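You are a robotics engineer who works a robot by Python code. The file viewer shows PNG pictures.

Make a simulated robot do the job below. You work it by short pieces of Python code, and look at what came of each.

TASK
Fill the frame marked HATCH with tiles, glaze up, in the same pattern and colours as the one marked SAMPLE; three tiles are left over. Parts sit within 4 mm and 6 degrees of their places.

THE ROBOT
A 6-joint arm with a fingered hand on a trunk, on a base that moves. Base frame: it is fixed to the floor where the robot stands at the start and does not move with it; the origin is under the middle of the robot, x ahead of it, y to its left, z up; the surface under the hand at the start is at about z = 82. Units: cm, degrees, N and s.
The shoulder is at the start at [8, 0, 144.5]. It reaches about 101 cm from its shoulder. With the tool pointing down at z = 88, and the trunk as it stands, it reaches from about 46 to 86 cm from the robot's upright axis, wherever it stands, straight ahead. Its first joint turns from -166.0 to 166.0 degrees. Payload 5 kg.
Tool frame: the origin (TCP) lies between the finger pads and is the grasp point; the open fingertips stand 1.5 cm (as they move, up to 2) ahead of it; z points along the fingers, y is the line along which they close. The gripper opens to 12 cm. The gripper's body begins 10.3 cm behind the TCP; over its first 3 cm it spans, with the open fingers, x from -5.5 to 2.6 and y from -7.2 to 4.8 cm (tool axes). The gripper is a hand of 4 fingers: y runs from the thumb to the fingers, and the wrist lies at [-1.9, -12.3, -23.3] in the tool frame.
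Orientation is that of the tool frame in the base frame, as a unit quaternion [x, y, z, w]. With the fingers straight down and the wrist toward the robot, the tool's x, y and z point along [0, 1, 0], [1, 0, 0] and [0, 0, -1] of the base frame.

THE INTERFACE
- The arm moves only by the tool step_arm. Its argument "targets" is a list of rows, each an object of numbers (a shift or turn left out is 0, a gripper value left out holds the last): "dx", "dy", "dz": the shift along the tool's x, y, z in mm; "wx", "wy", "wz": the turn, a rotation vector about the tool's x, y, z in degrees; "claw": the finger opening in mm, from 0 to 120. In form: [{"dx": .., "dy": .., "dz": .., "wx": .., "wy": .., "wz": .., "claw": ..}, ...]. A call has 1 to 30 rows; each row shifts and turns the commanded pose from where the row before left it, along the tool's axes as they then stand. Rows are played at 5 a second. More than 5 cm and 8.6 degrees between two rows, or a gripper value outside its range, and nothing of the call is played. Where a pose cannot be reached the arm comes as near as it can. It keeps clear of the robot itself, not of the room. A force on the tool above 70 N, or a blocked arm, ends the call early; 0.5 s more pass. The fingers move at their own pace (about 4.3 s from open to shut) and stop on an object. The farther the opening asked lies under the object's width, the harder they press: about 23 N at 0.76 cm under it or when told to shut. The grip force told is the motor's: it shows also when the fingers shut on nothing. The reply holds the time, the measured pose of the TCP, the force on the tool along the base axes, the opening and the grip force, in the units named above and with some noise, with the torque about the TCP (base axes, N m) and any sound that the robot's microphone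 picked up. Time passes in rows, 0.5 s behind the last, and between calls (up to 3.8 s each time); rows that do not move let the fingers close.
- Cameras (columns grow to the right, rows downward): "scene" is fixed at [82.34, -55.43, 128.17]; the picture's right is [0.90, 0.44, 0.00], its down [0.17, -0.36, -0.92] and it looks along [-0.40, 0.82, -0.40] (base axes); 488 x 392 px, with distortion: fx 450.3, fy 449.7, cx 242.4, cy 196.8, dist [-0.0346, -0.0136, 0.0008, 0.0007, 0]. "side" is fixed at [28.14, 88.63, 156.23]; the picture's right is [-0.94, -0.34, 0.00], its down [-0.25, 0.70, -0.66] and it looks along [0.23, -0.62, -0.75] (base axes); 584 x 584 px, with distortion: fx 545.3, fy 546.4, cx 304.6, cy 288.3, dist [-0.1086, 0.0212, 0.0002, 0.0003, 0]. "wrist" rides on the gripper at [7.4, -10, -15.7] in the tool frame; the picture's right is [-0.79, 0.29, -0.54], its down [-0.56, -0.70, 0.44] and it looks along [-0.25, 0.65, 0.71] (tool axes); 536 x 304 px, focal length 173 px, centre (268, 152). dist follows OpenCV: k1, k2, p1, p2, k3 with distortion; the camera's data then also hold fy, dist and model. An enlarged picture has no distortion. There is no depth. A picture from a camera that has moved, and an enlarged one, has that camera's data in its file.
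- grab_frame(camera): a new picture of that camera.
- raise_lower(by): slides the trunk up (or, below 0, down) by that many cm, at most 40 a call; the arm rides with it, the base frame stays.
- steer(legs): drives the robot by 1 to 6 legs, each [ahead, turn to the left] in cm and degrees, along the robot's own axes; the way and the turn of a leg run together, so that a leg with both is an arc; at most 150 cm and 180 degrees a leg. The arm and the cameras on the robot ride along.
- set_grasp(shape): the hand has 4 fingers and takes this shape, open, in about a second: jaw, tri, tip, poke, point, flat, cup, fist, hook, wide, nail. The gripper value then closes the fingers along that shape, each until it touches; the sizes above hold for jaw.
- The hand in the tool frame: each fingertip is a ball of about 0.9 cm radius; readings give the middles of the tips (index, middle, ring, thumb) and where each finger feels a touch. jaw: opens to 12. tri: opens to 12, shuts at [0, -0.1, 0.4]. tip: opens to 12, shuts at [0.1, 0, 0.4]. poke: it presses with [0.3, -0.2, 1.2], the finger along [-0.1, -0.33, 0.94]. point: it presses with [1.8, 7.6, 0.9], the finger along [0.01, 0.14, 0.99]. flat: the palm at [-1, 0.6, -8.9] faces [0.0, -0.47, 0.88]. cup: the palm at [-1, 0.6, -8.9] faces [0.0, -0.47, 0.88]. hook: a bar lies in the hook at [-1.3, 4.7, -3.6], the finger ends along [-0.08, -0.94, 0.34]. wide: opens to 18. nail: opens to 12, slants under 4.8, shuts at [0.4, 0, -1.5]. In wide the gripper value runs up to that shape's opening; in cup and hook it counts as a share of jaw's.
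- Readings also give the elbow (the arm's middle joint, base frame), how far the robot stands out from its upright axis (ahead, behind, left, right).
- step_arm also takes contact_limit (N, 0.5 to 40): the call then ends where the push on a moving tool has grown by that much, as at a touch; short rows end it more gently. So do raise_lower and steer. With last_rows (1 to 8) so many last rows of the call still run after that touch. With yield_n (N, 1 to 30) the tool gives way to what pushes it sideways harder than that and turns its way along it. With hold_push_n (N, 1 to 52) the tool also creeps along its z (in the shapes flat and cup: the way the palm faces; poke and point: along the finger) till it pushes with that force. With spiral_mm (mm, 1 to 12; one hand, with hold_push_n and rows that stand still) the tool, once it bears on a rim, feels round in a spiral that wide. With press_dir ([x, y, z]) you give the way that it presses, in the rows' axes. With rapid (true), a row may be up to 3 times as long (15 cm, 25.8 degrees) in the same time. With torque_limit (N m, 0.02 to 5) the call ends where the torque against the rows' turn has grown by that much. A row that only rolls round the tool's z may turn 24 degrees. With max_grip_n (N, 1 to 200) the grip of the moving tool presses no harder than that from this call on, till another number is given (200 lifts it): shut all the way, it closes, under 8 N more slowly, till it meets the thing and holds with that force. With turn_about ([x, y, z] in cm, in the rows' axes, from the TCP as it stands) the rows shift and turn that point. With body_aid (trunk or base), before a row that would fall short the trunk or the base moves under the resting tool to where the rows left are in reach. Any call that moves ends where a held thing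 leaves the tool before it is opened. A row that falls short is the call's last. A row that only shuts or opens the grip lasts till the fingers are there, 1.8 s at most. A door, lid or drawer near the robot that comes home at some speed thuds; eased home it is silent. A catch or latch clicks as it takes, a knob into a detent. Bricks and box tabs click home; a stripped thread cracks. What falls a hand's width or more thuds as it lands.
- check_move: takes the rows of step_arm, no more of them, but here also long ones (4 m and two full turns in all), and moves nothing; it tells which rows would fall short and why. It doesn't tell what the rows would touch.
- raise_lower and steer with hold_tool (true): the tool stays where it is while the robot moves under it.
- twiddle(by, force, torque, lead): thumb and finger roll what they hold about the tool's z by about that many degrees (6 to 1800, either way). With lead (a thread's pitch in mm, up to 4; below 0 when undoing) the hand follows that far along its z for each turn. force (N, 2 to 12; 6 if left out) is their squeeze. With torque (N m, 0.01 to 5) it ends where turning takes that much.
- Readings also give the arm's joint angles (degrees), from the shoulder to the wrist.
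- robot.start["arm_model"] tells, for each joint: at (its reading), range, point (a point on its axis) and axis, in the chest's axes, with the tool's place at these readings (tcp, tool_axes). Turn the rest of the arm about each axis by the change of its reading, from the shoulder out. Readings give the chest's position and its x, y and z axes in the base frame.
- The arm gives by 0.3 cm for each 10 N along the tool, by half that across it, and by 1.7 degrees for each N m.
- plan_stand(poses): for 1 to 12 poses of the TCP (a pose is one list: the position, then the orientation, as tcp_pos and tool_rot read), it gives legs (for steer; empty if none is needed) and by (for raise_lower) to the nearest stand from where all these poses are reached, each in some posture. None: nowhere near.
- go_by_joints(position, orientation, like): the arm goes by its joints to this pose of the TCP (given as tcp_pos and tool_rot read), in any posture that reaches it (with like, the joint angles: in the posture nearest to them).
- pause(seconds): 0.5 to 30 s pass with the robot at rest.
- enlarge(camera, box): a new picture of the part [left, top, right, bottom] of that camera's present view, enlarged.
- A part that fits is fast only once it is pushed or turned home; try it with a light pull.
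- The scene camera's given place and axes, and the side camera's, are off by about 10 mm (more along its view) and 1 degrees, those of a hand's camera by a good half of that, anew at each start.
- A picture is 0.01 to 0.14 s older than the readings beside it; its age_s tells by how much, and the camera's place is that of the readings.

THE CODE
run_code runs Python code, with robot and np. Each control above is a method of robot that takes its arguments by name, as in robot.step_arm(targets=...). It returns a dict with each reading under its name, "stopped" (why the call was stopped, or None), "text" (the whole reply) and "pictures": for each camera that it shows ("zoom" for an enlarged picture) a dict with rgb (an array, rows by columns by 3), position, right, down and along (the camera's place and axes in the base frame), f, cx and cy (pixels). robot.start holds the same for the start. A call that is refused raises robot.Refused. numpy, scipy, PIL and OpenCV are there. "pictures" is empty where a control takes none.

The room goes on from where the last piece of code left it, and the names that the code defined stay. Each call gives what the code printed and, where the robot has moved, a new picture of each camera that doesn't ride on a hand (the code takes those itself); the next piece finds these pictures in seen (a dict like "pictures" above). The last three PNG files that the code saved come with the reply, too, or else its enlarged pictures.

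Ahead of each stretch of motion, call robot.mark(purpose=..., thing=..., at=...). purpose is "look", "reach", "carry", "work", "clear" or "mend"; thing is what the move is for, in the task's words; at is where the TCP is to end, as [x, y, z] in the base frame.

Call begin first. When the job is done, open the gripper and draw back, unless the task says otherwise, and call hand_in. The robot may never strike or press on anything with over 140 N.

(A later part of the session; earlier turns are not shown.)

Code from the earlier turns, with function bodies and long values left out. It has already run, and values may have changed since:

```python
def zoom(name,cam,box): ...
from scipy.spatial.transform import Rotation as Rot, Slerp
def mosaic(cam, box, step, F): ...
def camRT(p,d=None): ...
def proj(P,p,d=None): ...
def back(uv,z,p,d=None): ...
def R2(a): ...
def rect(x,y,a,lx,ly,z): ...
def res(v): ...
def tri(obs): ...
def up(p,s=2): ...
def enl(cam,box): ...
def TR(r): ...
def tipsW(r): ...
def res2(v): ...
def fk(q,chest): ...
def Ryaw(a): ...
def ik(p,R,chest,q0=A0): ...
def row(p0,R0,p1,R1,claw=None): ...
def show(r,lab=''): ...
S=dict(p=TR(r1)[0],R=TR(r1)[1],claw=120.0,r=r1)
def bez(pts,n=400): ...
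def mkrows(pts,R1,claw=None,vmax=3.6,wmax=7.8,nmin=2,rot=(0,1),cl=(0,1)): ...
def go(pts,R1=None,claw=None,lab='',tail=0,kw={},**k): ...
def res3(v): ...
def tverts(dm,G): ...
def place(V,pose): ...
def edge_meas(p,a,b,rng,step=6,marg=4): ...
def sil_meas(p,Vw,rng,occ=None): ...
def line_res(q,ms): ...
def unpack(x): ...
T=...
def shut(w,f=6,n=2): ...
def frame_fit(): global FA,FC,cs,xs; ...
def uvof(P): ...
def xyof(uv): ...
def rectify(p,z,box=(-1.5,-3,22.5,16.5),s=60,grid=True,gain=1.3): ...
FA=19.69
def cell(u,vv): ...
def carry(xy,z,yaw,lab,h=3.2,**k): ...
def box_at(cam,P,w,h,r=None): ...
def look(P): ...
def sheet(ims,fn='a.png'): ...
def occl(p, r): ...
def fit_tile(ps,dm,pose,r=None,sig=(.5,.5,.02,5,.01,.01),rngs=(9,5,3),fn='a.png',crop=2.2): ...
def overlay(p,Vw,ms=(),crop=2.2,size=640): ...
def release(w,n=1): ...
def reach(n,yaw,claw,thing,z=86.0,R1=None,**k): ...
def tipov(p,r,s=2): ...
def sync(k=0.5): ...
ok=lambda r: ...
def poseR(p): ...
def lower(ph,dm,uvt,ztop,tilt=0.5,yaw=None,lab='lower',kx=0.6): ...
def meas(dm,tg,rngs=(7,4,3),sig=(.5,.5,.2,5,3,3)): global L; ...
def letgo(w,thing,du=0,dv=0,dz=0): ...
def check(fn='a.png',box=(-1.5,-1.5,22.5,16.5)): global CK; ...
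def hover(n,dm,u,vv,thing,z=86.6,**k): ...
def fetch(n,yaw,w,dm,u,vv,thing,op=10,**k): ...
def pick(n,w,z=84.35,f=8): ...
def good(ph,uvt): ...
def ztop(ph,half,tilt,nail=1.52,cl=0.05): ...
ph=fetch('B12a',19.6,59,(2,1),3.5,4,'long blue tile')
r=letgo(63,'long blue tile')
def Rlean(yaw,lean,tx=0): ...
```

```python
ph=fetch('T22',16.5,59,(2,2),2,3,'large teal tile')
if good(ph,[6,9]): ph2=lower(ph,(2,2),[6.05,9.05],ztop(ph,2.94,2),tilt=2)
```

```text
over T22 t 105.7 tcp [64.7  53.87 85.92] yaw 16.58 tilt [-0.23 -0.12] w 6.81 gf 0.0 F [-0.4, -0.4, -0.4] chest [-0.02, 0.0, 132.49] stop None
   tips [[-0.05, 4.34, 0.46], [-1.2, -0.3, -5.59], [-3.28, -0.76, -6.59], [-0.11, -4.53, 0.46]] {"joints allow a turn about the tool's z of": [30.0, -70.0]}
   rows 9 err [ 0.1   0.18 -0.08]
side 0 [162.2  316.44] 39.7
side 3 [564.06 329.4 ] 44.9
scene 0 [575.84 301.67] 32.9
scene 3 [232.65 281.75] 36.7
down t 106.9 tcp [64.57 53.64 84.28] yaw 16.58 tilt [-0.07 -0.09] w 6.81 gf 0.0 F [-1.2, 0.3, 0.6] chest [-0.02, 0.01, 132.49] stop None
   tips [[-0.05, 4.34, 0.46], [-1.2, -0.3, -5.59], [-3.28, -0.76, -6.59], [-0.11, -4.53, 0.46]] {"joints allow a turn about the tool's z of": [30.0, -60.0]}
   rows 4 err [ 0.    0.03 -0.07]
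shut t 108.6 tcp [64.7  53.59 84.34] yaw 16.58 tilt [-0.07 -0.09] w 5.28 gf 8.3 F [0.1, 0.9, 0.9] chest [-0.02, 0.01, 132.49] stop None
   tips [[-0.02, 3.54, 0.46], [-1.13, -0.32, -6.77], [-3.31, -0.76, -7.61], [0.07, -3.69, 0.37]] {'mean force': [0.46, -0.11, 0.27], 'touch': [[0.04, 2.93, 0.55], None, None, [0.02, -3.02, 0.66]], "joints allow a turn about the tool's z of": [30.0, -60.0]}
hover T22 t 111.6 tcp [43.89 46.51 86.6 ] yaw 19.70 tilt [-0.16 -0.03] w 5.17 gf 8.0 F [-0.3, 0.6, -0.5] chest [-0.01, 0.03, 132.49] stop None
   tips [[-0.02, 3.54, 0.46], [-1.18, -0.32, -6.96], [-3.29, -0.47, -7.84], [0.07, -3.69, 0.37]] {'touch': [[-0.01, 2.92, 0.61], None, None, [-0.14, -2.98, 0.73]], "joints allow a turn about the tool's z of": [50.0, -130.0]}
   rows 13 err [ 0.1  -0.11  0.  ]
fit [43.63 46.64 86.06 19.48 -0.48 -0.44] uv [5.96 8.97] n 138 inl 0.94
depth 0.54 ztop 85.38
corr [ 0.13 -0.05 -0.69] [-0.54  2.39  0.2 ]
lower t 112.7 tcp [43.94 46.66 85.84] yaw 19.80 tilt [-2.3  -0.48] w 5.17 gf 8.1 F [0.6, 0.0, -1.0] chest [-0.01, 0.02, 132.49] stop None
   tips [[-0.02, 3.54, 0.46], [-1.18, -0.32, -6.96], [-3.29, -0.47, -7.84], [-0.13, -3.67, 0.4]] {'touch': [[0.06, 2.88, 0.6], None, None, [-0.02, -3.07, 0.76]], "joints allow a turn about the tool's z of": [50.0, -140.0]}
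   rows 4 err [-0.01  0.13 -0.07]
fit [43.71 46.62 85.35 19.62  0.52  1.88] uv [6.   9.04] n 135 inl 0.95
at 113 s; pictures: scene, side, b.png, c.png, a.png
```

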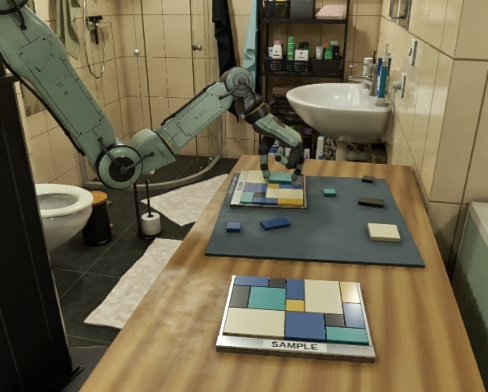

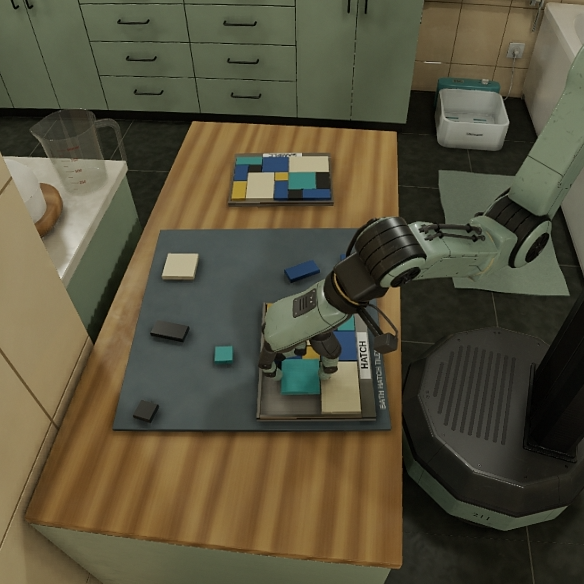

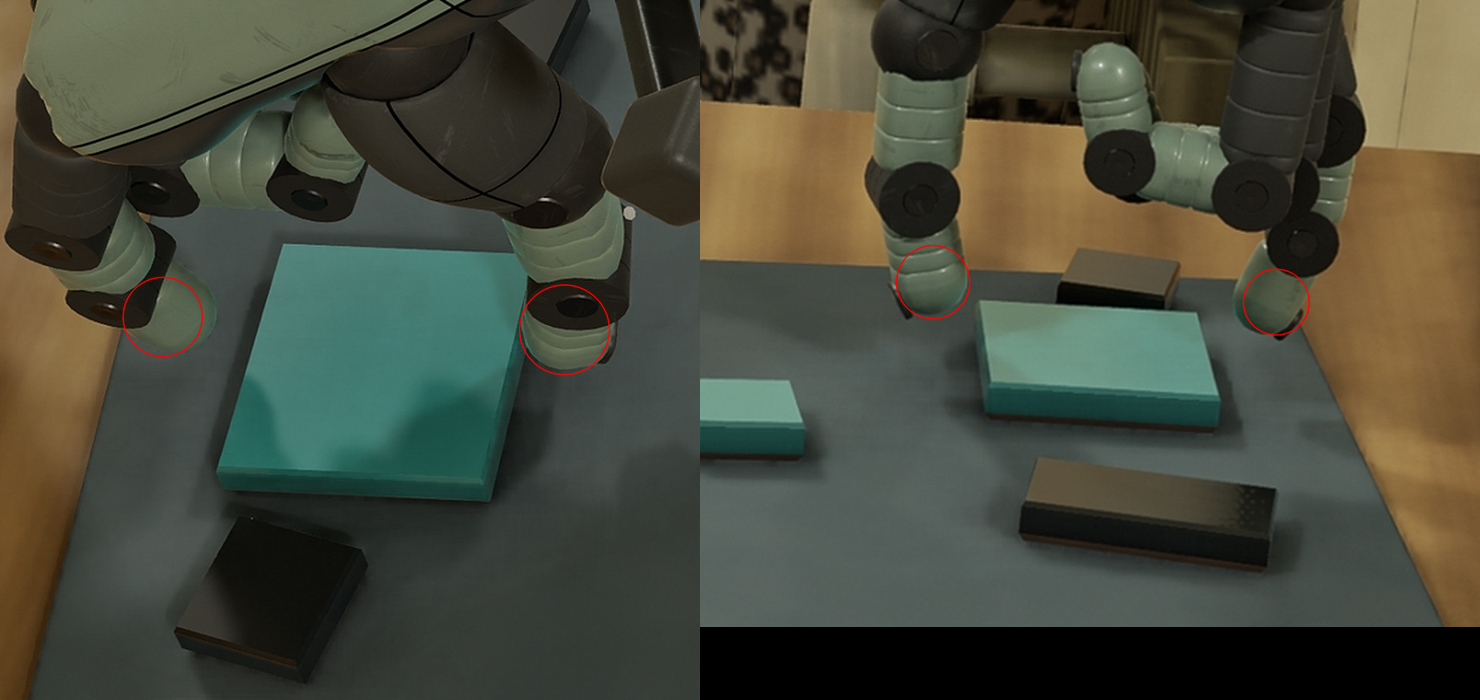

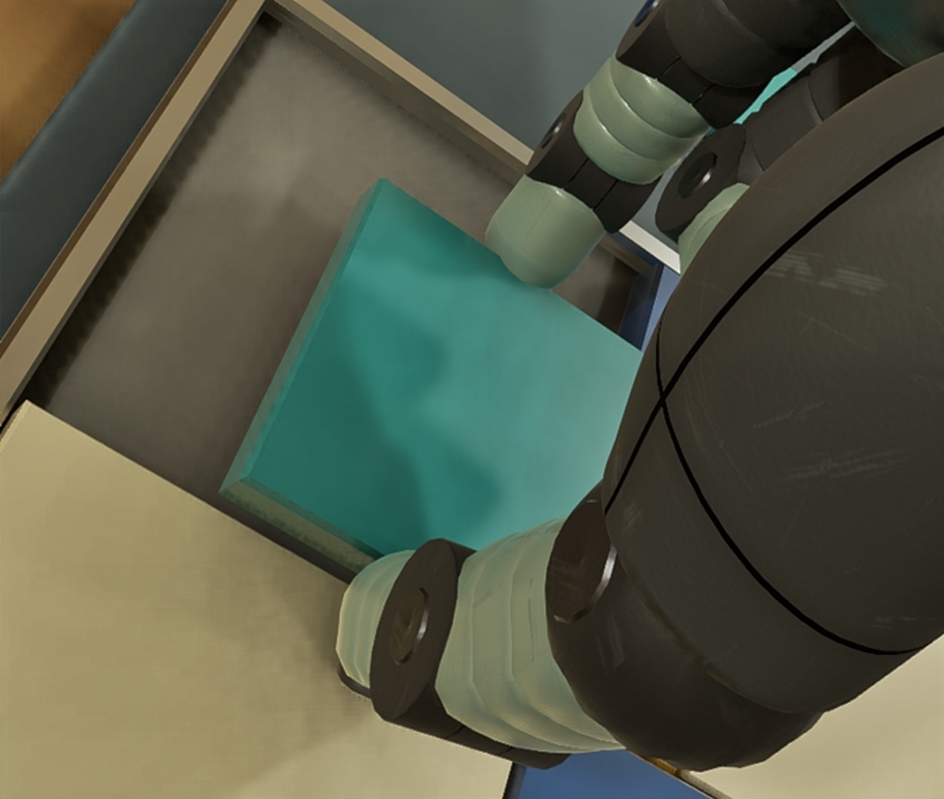

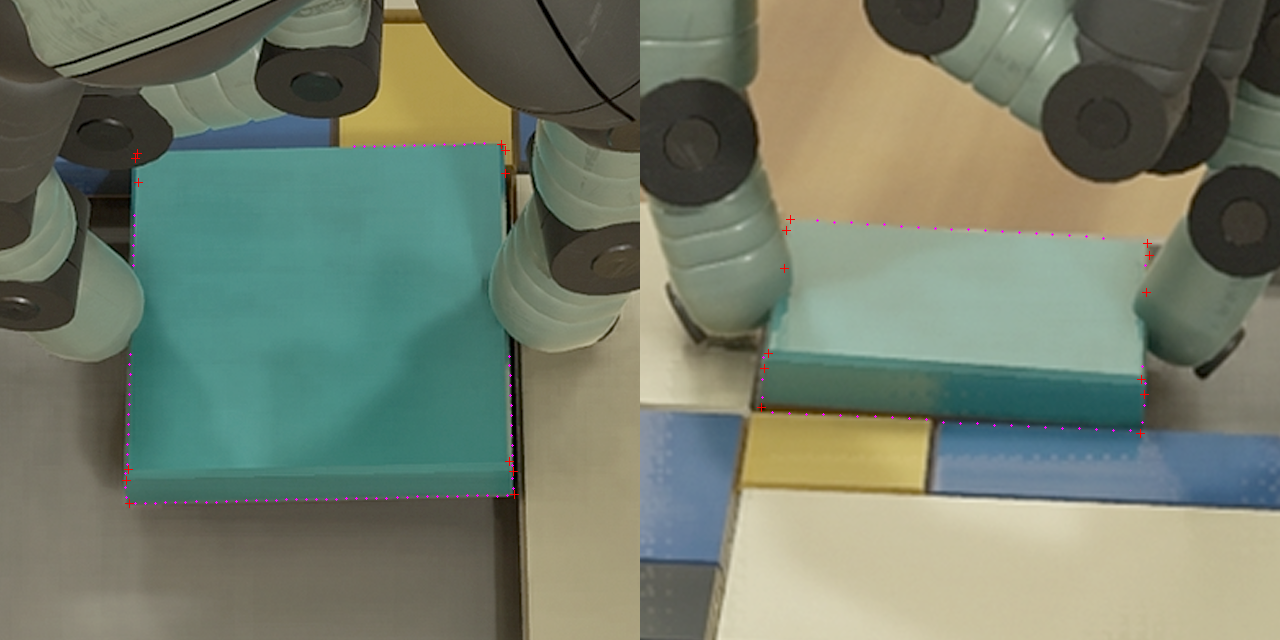

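```python
r=letgo(63,'large teal tile',0.12,-0.05,0); check()
```

```text
open t 114.7 tcp [43.96 46.38 85.99] yaw 19.80 tilt [-2.14 -0.46] w 6.34 gf 0.0 F [0.4, 0.0, 0.9] chest [-0.03, 0.01, 132.49] stop None
   tips [[0.01, 3.95, 0.59], [-1.04, -0.4, -5.61], [-3.32, -0.7, -6.55], [0.02, -4.22, 0.42]] {'mean force': [0.09, -0.13, -0.19], "joints allow a turn about the tool's z of": [50.0, -130.0]}
at 115 s; pictures: scene, side, a.png, b.png, c.png
```

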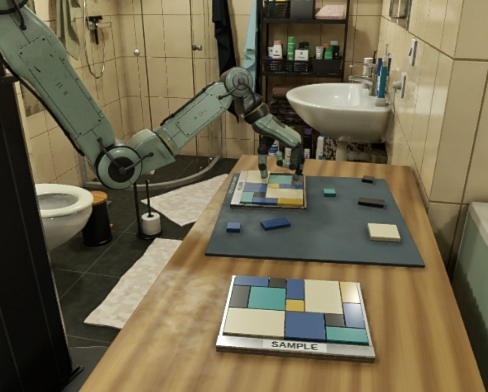

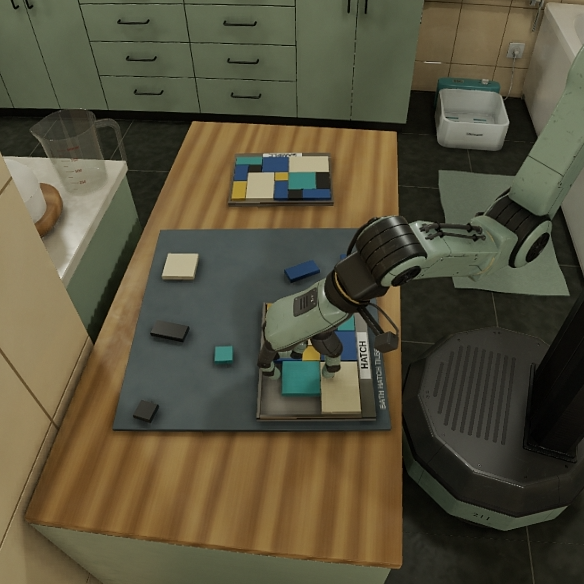

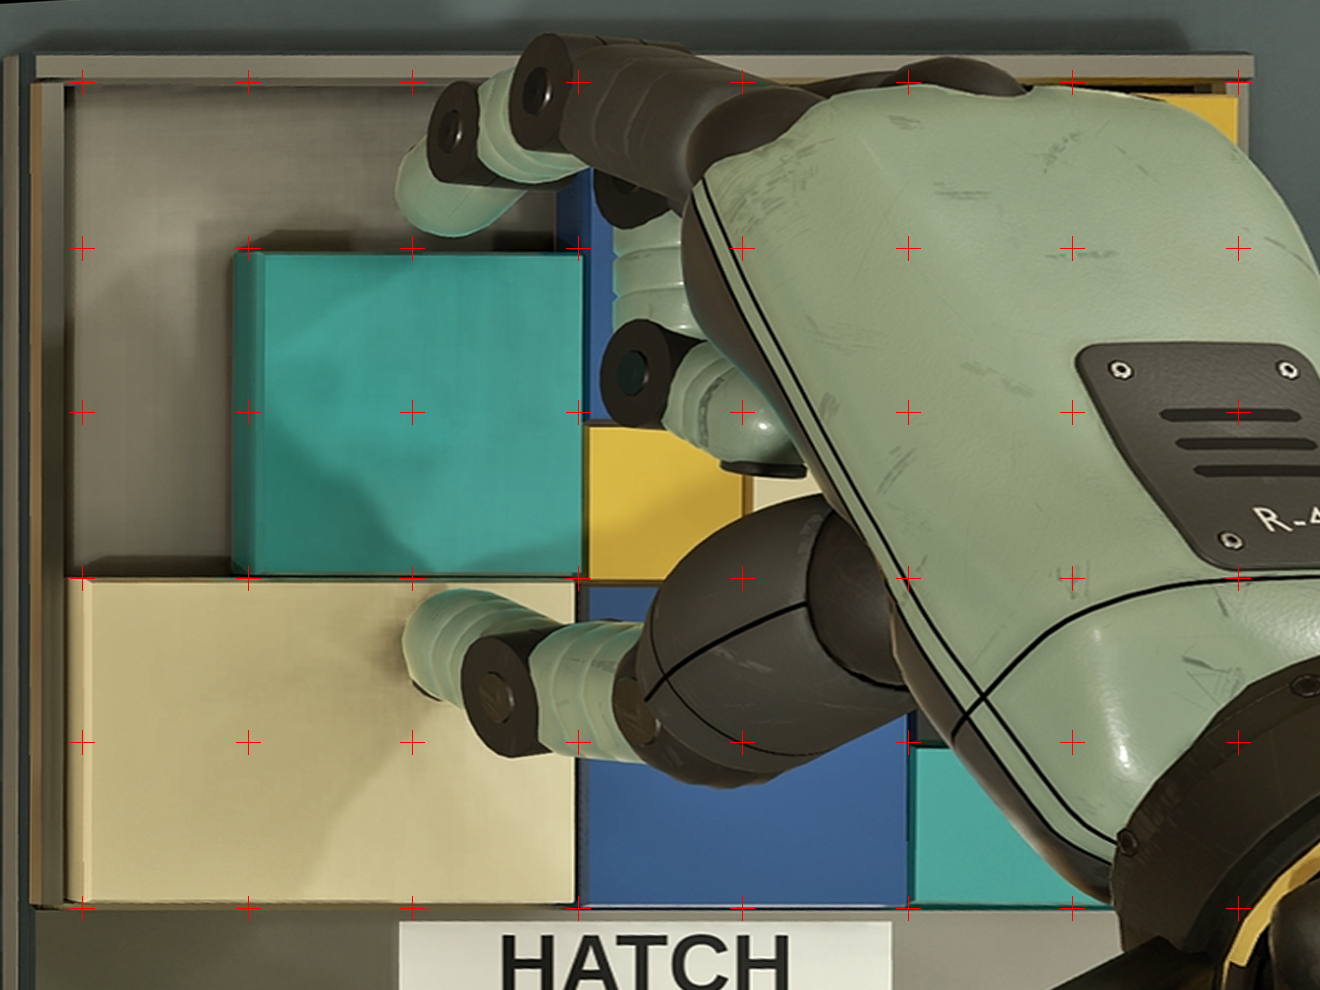

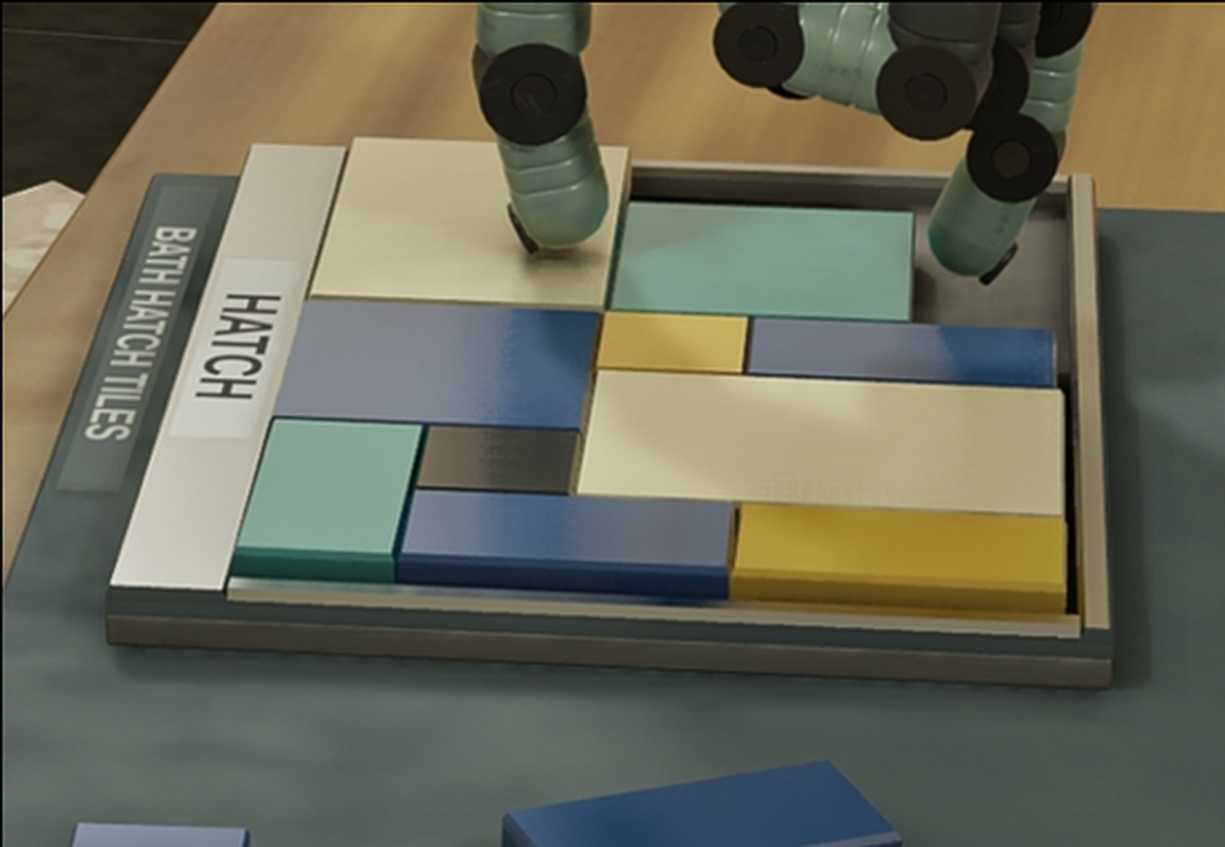

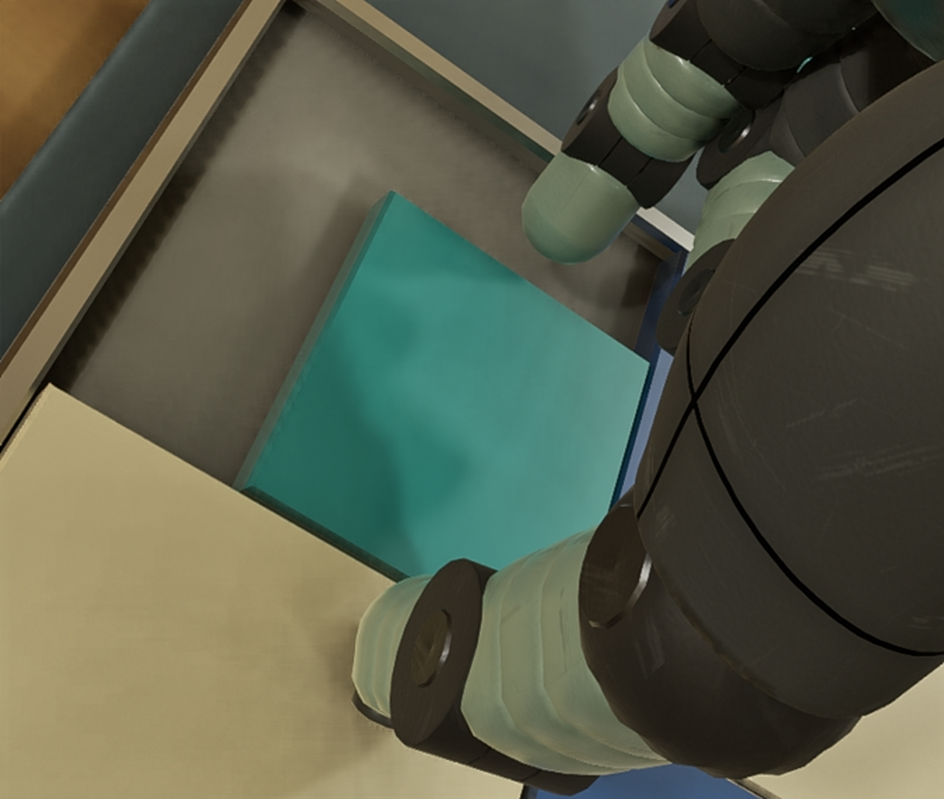

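```python
ph=fetch('K12',6.4,59,(2,1),.5,3,'long black tile')
if good(ph,[1.55,9]): ph2=lower(ph,(2,1),[1.6,8.99],ztop(ph,2.94,2),tilt=2)
```

```text
over K12 t 117.3 tcp [67.75 44.81 85.98] yaw 6.65 tilt [-0.09  0.24] w 6.85 gf 0.1 F [0.6, -0.4, 0.0] chest [-0.03, 0.01, 132.49] stop None
   tips [[0.09, 4.34, 0.61], [-1.04, -0.4, -5.61], [-3.32, -0.7, -6.55], [-0.1, -4.43, 0.49]] {"joints allow a turn about the tool's z of": [40.0, -90.0]}
   rows 11 err [-0.13  0.12 -0.02]
side 0 [187.02 309.21] 37.2
side 3 [543.3  364.76] 42.5
scene 0 [578.42 313.3 ] 35.8
scene 3 [210.72 264.85] 39.4
down t 118.5 tcp [67.78 44.62 84.25] yaw 6.65 tilt [-0.09  0.24] w 6.85 gf 0.1 F [-0.8, 0.5, -0.6] chest [-0.02, 0.01, 132.49] stop None
   tips [[0.09, 4.34, 0.61], [-1.04, -0.4, -5.61], [-3.32, -0.7, -6.55], [-0.1, -4.43, 0.49]] {'touch': [[0.3, 4.74, 1.51], None, None, None], "joints allow a turn about the tool's z of": [40.0, -80.0]}
   rows 4 err [-0.07  0.01 -0.1 ]
shut t 120.2 tcp [67.79 44.63 84.26] yaw 6.65 tilt [0.06 0.41] w 5.33 gf 7.7 F [-0.2, -0.5, 0.4] chest [-0.03, 0.01, 132.49] stop None
   tips [[0.03, 3.5, 0.49], [-1.18, -0.38, -6.78], [-3.31, -0.7, -7.55], [0.05, -3.78, 0.4]] {'mean force': [0.25, 0.07, 0.68], 'touch': [[0.02, 2.96, 0.68], None, None, [0.01, -3.05, 0.61]], "joints allow a turn about the tool's z of": [40.0, -80.0]}
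hover K12 t 123.5 tcp [42.24 50.89 86.47] yaw 19.70 tilt [ 0.03 -0.16] w 5.3 gf 7.9 F [0.1, -0.1, 0.2] chest [-0.03, 0.01, 132.49] stop None
   tips [[0.03, 3.5, 0.49], [-1.1, -0.26, -6.95], [-3.32, -0.62, -7.69], [0.05, -3.78, 0.4]] {'touch': [[-0.07, 2.86, 0.68], None, None, [0.02, -3.13, 0.54]], "joints allow a turn about the tool's z of": [60.0, -170.0]}
   rows 15 err [-0.09  0.01 -0.13]
fit [42.07 50.95 86.13 19.41 -0.99 -0.26] uv [1.38 8.95] n 134 inl 0.94
depth 0.34 ztop 85.59
corr [ 0.13 -0.19 -0.55] [-0.2   2.33  0.26]
lower t 124.6 tcp [42.48 50.72 86.05] yaw 19.80 tilt [-2.26 -0.23] w 5.3 gf 7.8 F [0.3, 0.2, 0.3] chest [-0.02, 0.01, 132.49] stop None
   tips [[0.03, 3.5, 0.49], [-1.1, -0.26, -6.95], [-3.32, -0.62, -7.69], [0.05, -3.78, 0.4]] {'touch': [[0.01, 2.86, 0.54], None, None, [0.0, -3.11, 0.62]], "joints allow a turn about the tool's z of": [60.0, -160.0]}
   rows 3 err [0.04 0.03 0.04]
fit [42.2  50.78 85.57 19.53  0.73  1.99] uv [1.58 9.01] n 129 inl 0.85
at 125 s; pictures: scene, side, b.png, c.png, a.png
```

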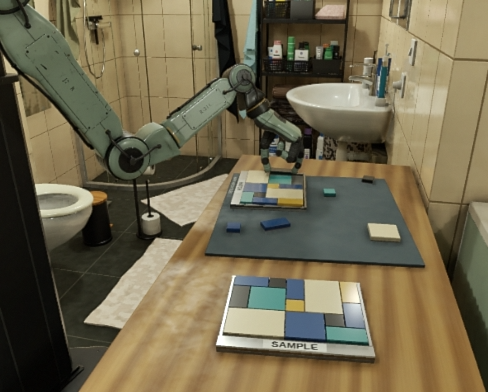

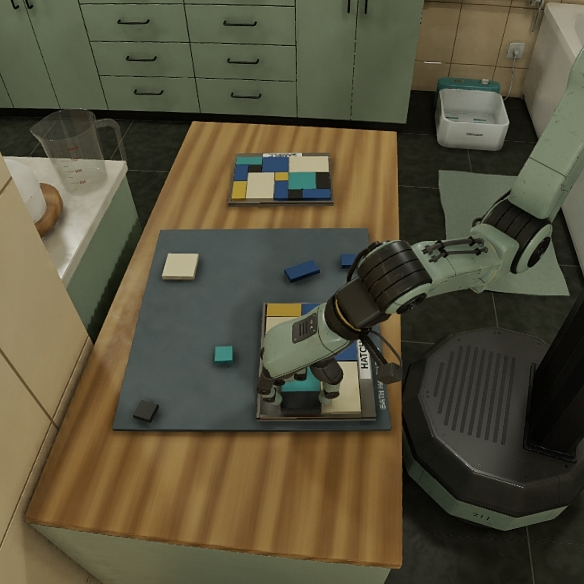

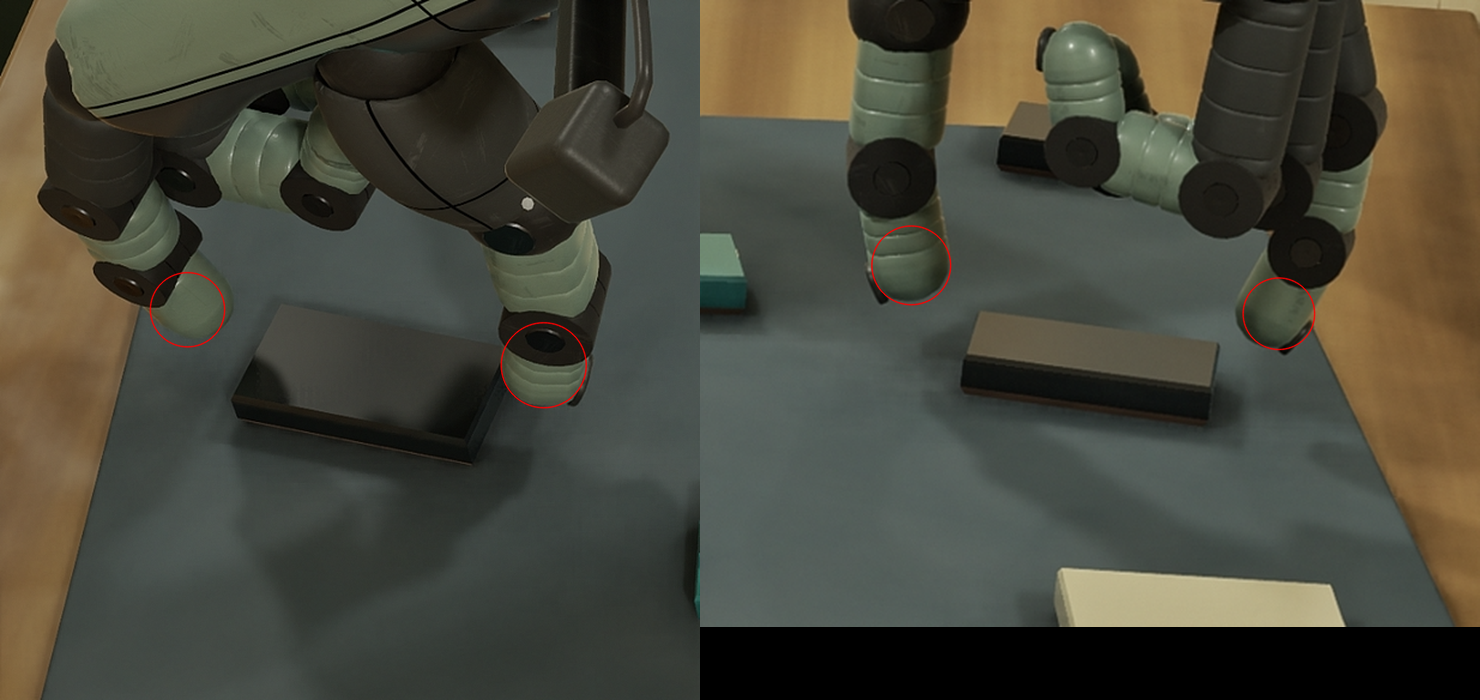

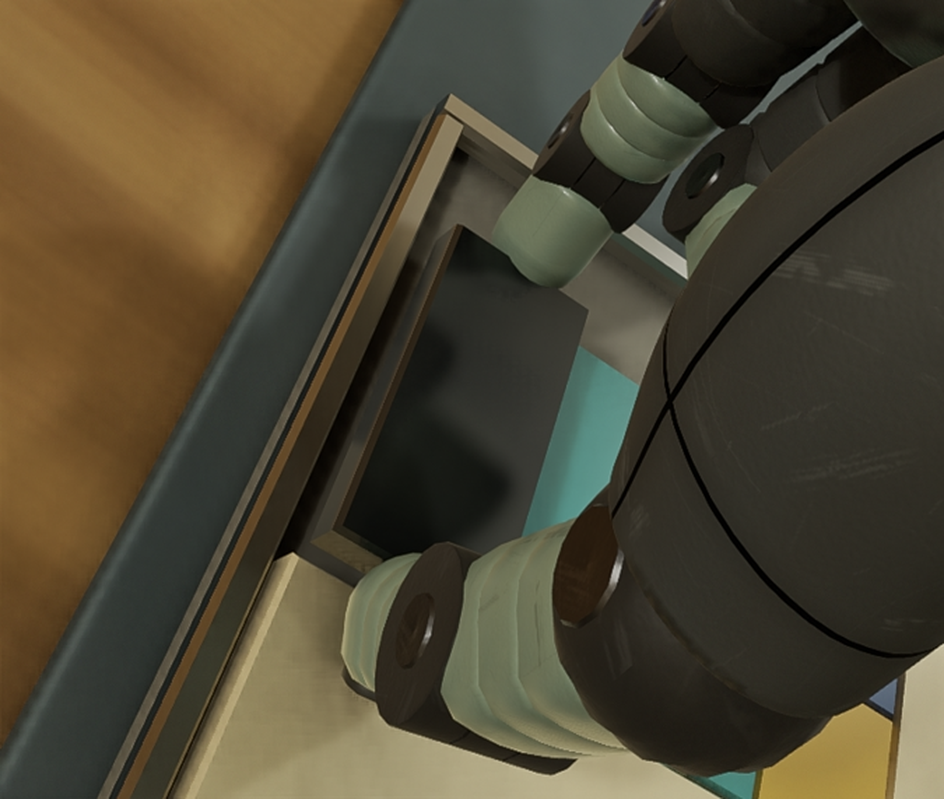

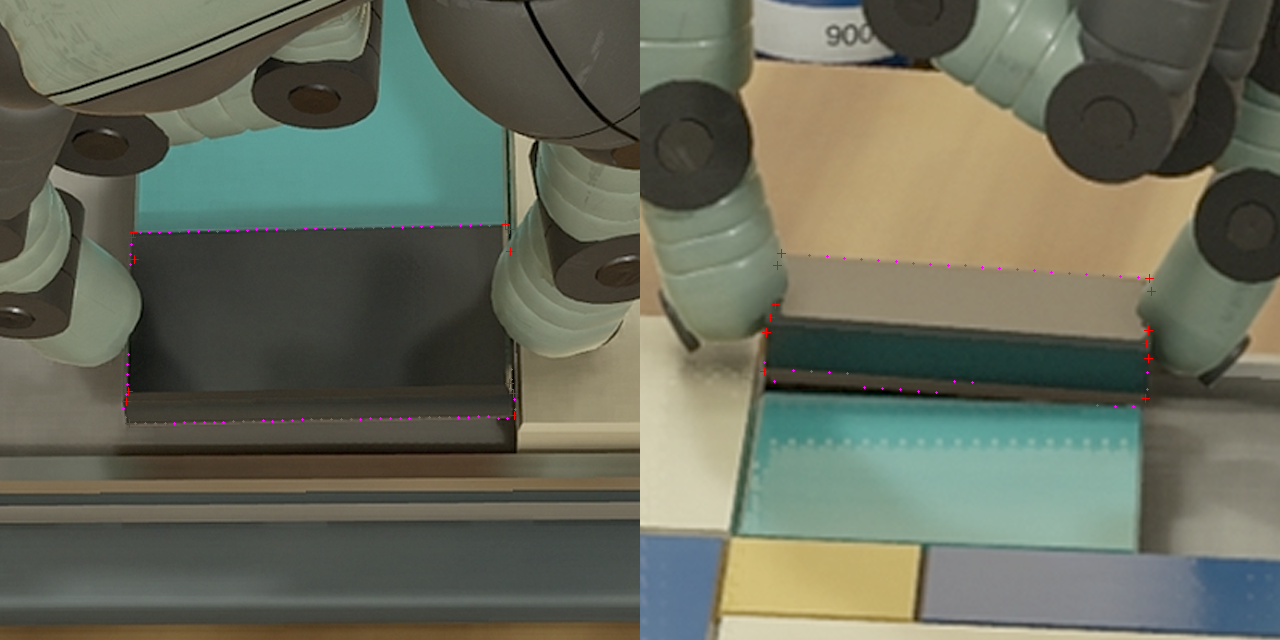

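```python
r=letgo(63,'long black tile',0,-0.05,-0.12); check()
```

```text
open t 126.4 tcp [42.4  50.61 85.91] yaw 19.80 tilt [-2.26 -0.23] w 6.32 gf 0.2 F [0.2, -0.3, 0.0] chest [-0.03, 0.01, 132.49] stop None
   tips [[-0.06, 4.03, 0.51], [-1.12, -0.44, -5.52], [-3.23, -0.83, -6.61], [-0.02, -4.21, 0.43]] {'mean force': [0.07, 0.04, -0.19], "joints allow a turn about the tool's z of": [60.0, -160.0]}
at 126 s; pictures: scene, side, a.png, b.png, c.png
```

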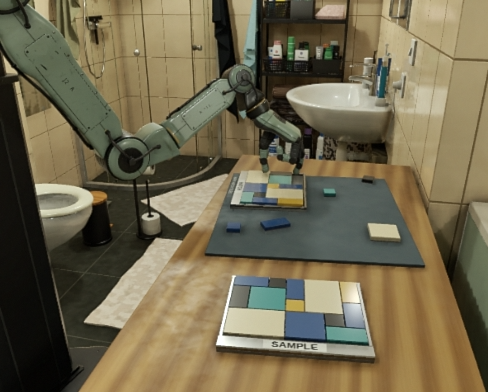

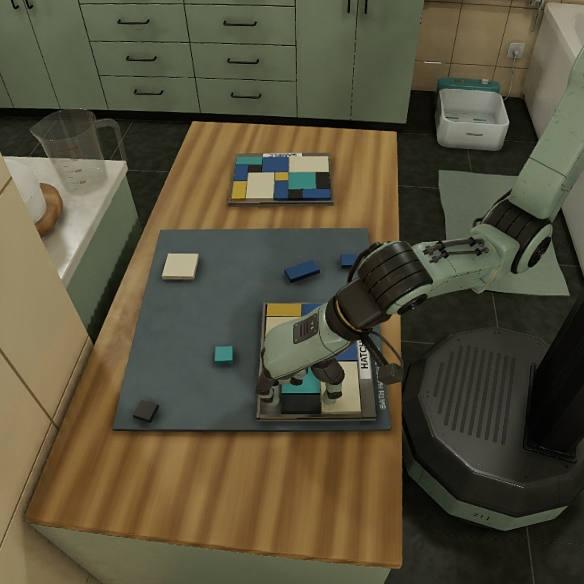

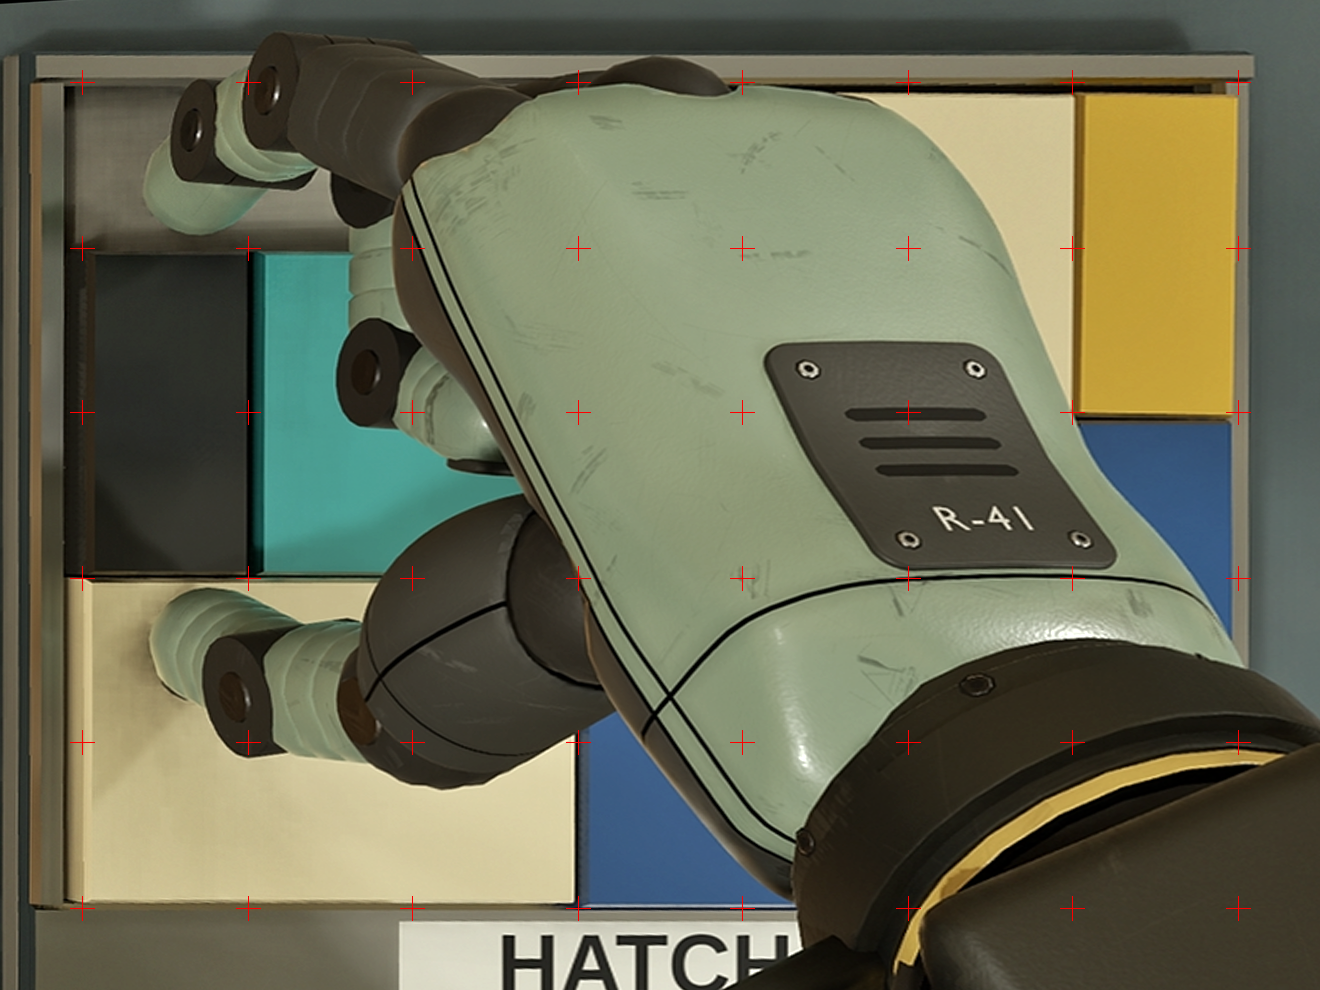

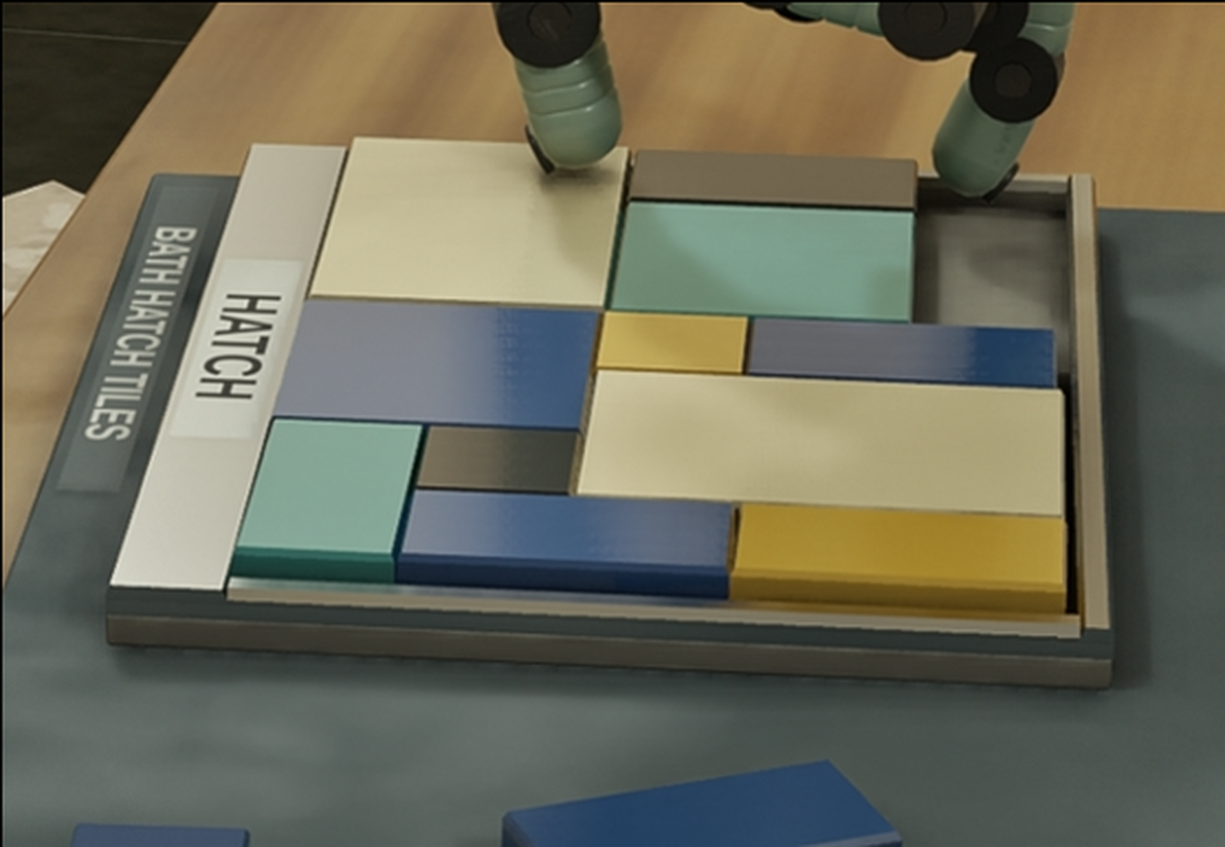

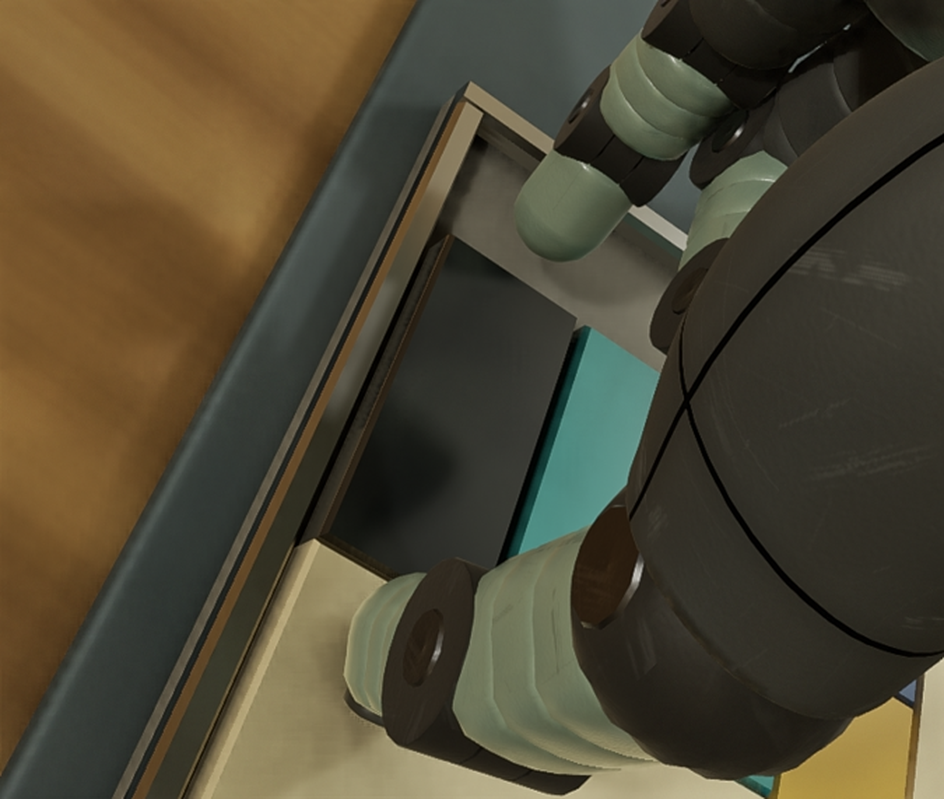

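```python
def fetch_lean(n,yaw,lean,w,dm,u,vv,thing,z=86.6):
    sync(.3); R1=Rlean(yaw,lean); T[n]=T[n].copy(); c=T[n][:2].copy(); T[n][:2]-=0.4*R1[:2,2]
    r=reach(n,yaw,w+10,thing,R1=R1)
    if r['stopped']: return None
    sync(.3)
    Lp=[enl('side',box_at('side',[*c,84.5],96,96)),enl('scene',box_at('scene',[*c,84.5],80,64))]; sheet([tipov(Lp[0],r,1.2),tipov(Lp[1],r,1.6)],'b.png')
    r=pick(n,w,z=84.39)
    if not ok(r): return None
    robot.mark(purpose='carry',thing=thing,at=[*map(float,cell(u,vv)),86.0])
    ft=np.array(r['fingertips']); off=(ft[0,1]+ft[3,1])/2; R2_=Rlean(FA,lean)
    r=carry(cell(u,vv)-R2(FA)@[off-.08,0.12]-0.4*R2_[:2,2],z,R2_,'hover '+n)
    if r['stopped']: return None
    sync(.3); return meas(dm,[*cell(u,vv),z-.5,FA,0,0],rngs=(9,5,3))
ph=fetch_lean('K11b',3.2,9,29,(1,1),2.5,4.5,'small black tile')
```

```text
over K11b t 128.9 tcp [64.02 59.43 86.07] yaw 3.49 tilt [-0.43  8.72] w 4.09 gf 0.0 F [0.1, 0.3, 0.3] chest [-0.02, 0.03, 132.49] stop None
   tips [[0.1, 2.89, 0.43], [-1.12, -0.44, -5.52], [-3.34, -0.84, -6.53], [0.0, -2.83, 0.27]] {"joints allow a turn about the tool's z of": [10.0, -70.0]}
   rows 11 err [-0.02 -0.    0.07]
side 0 [242.48 286.89] 41.0
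side 3 [489.59 344.54] 46.8
scene 0 [504.99 302.8 ] 31.7
scene 3 [293.71 272.32] 35.1
down t 130.1 tcp [63.97 59.46 84.45] yaw 3.48 tilt [-0.27  8.72] w 4.09 gf 0.0 F [-0.6, -0.4, 0.2] chest [-0.02, 0.02, 132.49] stop None
   tips [[0.1, 2.89, 0.43], [-1.12, -0.44, -5.52], [-3.34, -0.84, -6.53], [0.0, -2.83, 0.27]] {"joints allow a turn about the tool's z of": [10.0, -70.0]}
   rows 4 err [-0.04  0.11  0.06]
shut t 131.8 tcp [63.93 59.43 84.45] yaw 3.49 tilt [-0.43  8.72] w 2.49 gf 8.3 F [-2.1, -0.1, 0.9] chest [-0.03, 0.01, 132.49] stop None
   tips [[0.15, 2.09, 0.48], [-1.09, -0.45, -6.83], [-3.24, -0.72, -7.5], [-0.07, -2.06, 0.29]] {'mean force': [-0.1, -0.12, 0.41], 'touch': [[0.04, 1.48, 0.72], None, None, [-0.02, -1.36, 0.65]], "joints allow a turn about the tool's z of": [10.0, -70.0]}
hover K11b t 134.7 tcp [48.55 46.62 86.67] yaw 19.69 tilt [-3.08  8.32] w 2.5 gf 7.6 F [0.0, -0.5, -0.7] chest [-0.02, 0.03, 132.49] stop None
   tips [[0.15, 2.09, 0.48], [-1.11, -0.29, -6.93], [-3.39, -0.54, -7.87], [-0.07, -2.06, 0.29]] {'touch': [[0.18, 1.48, 0.66], None, None, [0.05, -1.39, 0.69]], "joints allow a turn about the tool's z of": [70.0, -170.0]}
   rows 12 err [0.01 0.06 0.07]
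fit [48.43 46.72 86.1  19.83  0.15 -0.03] uv [ 7.5  13.51] n 68 inl 0.97
at 135 s; pictures: scene, side, b.png, c.png, a.png
```

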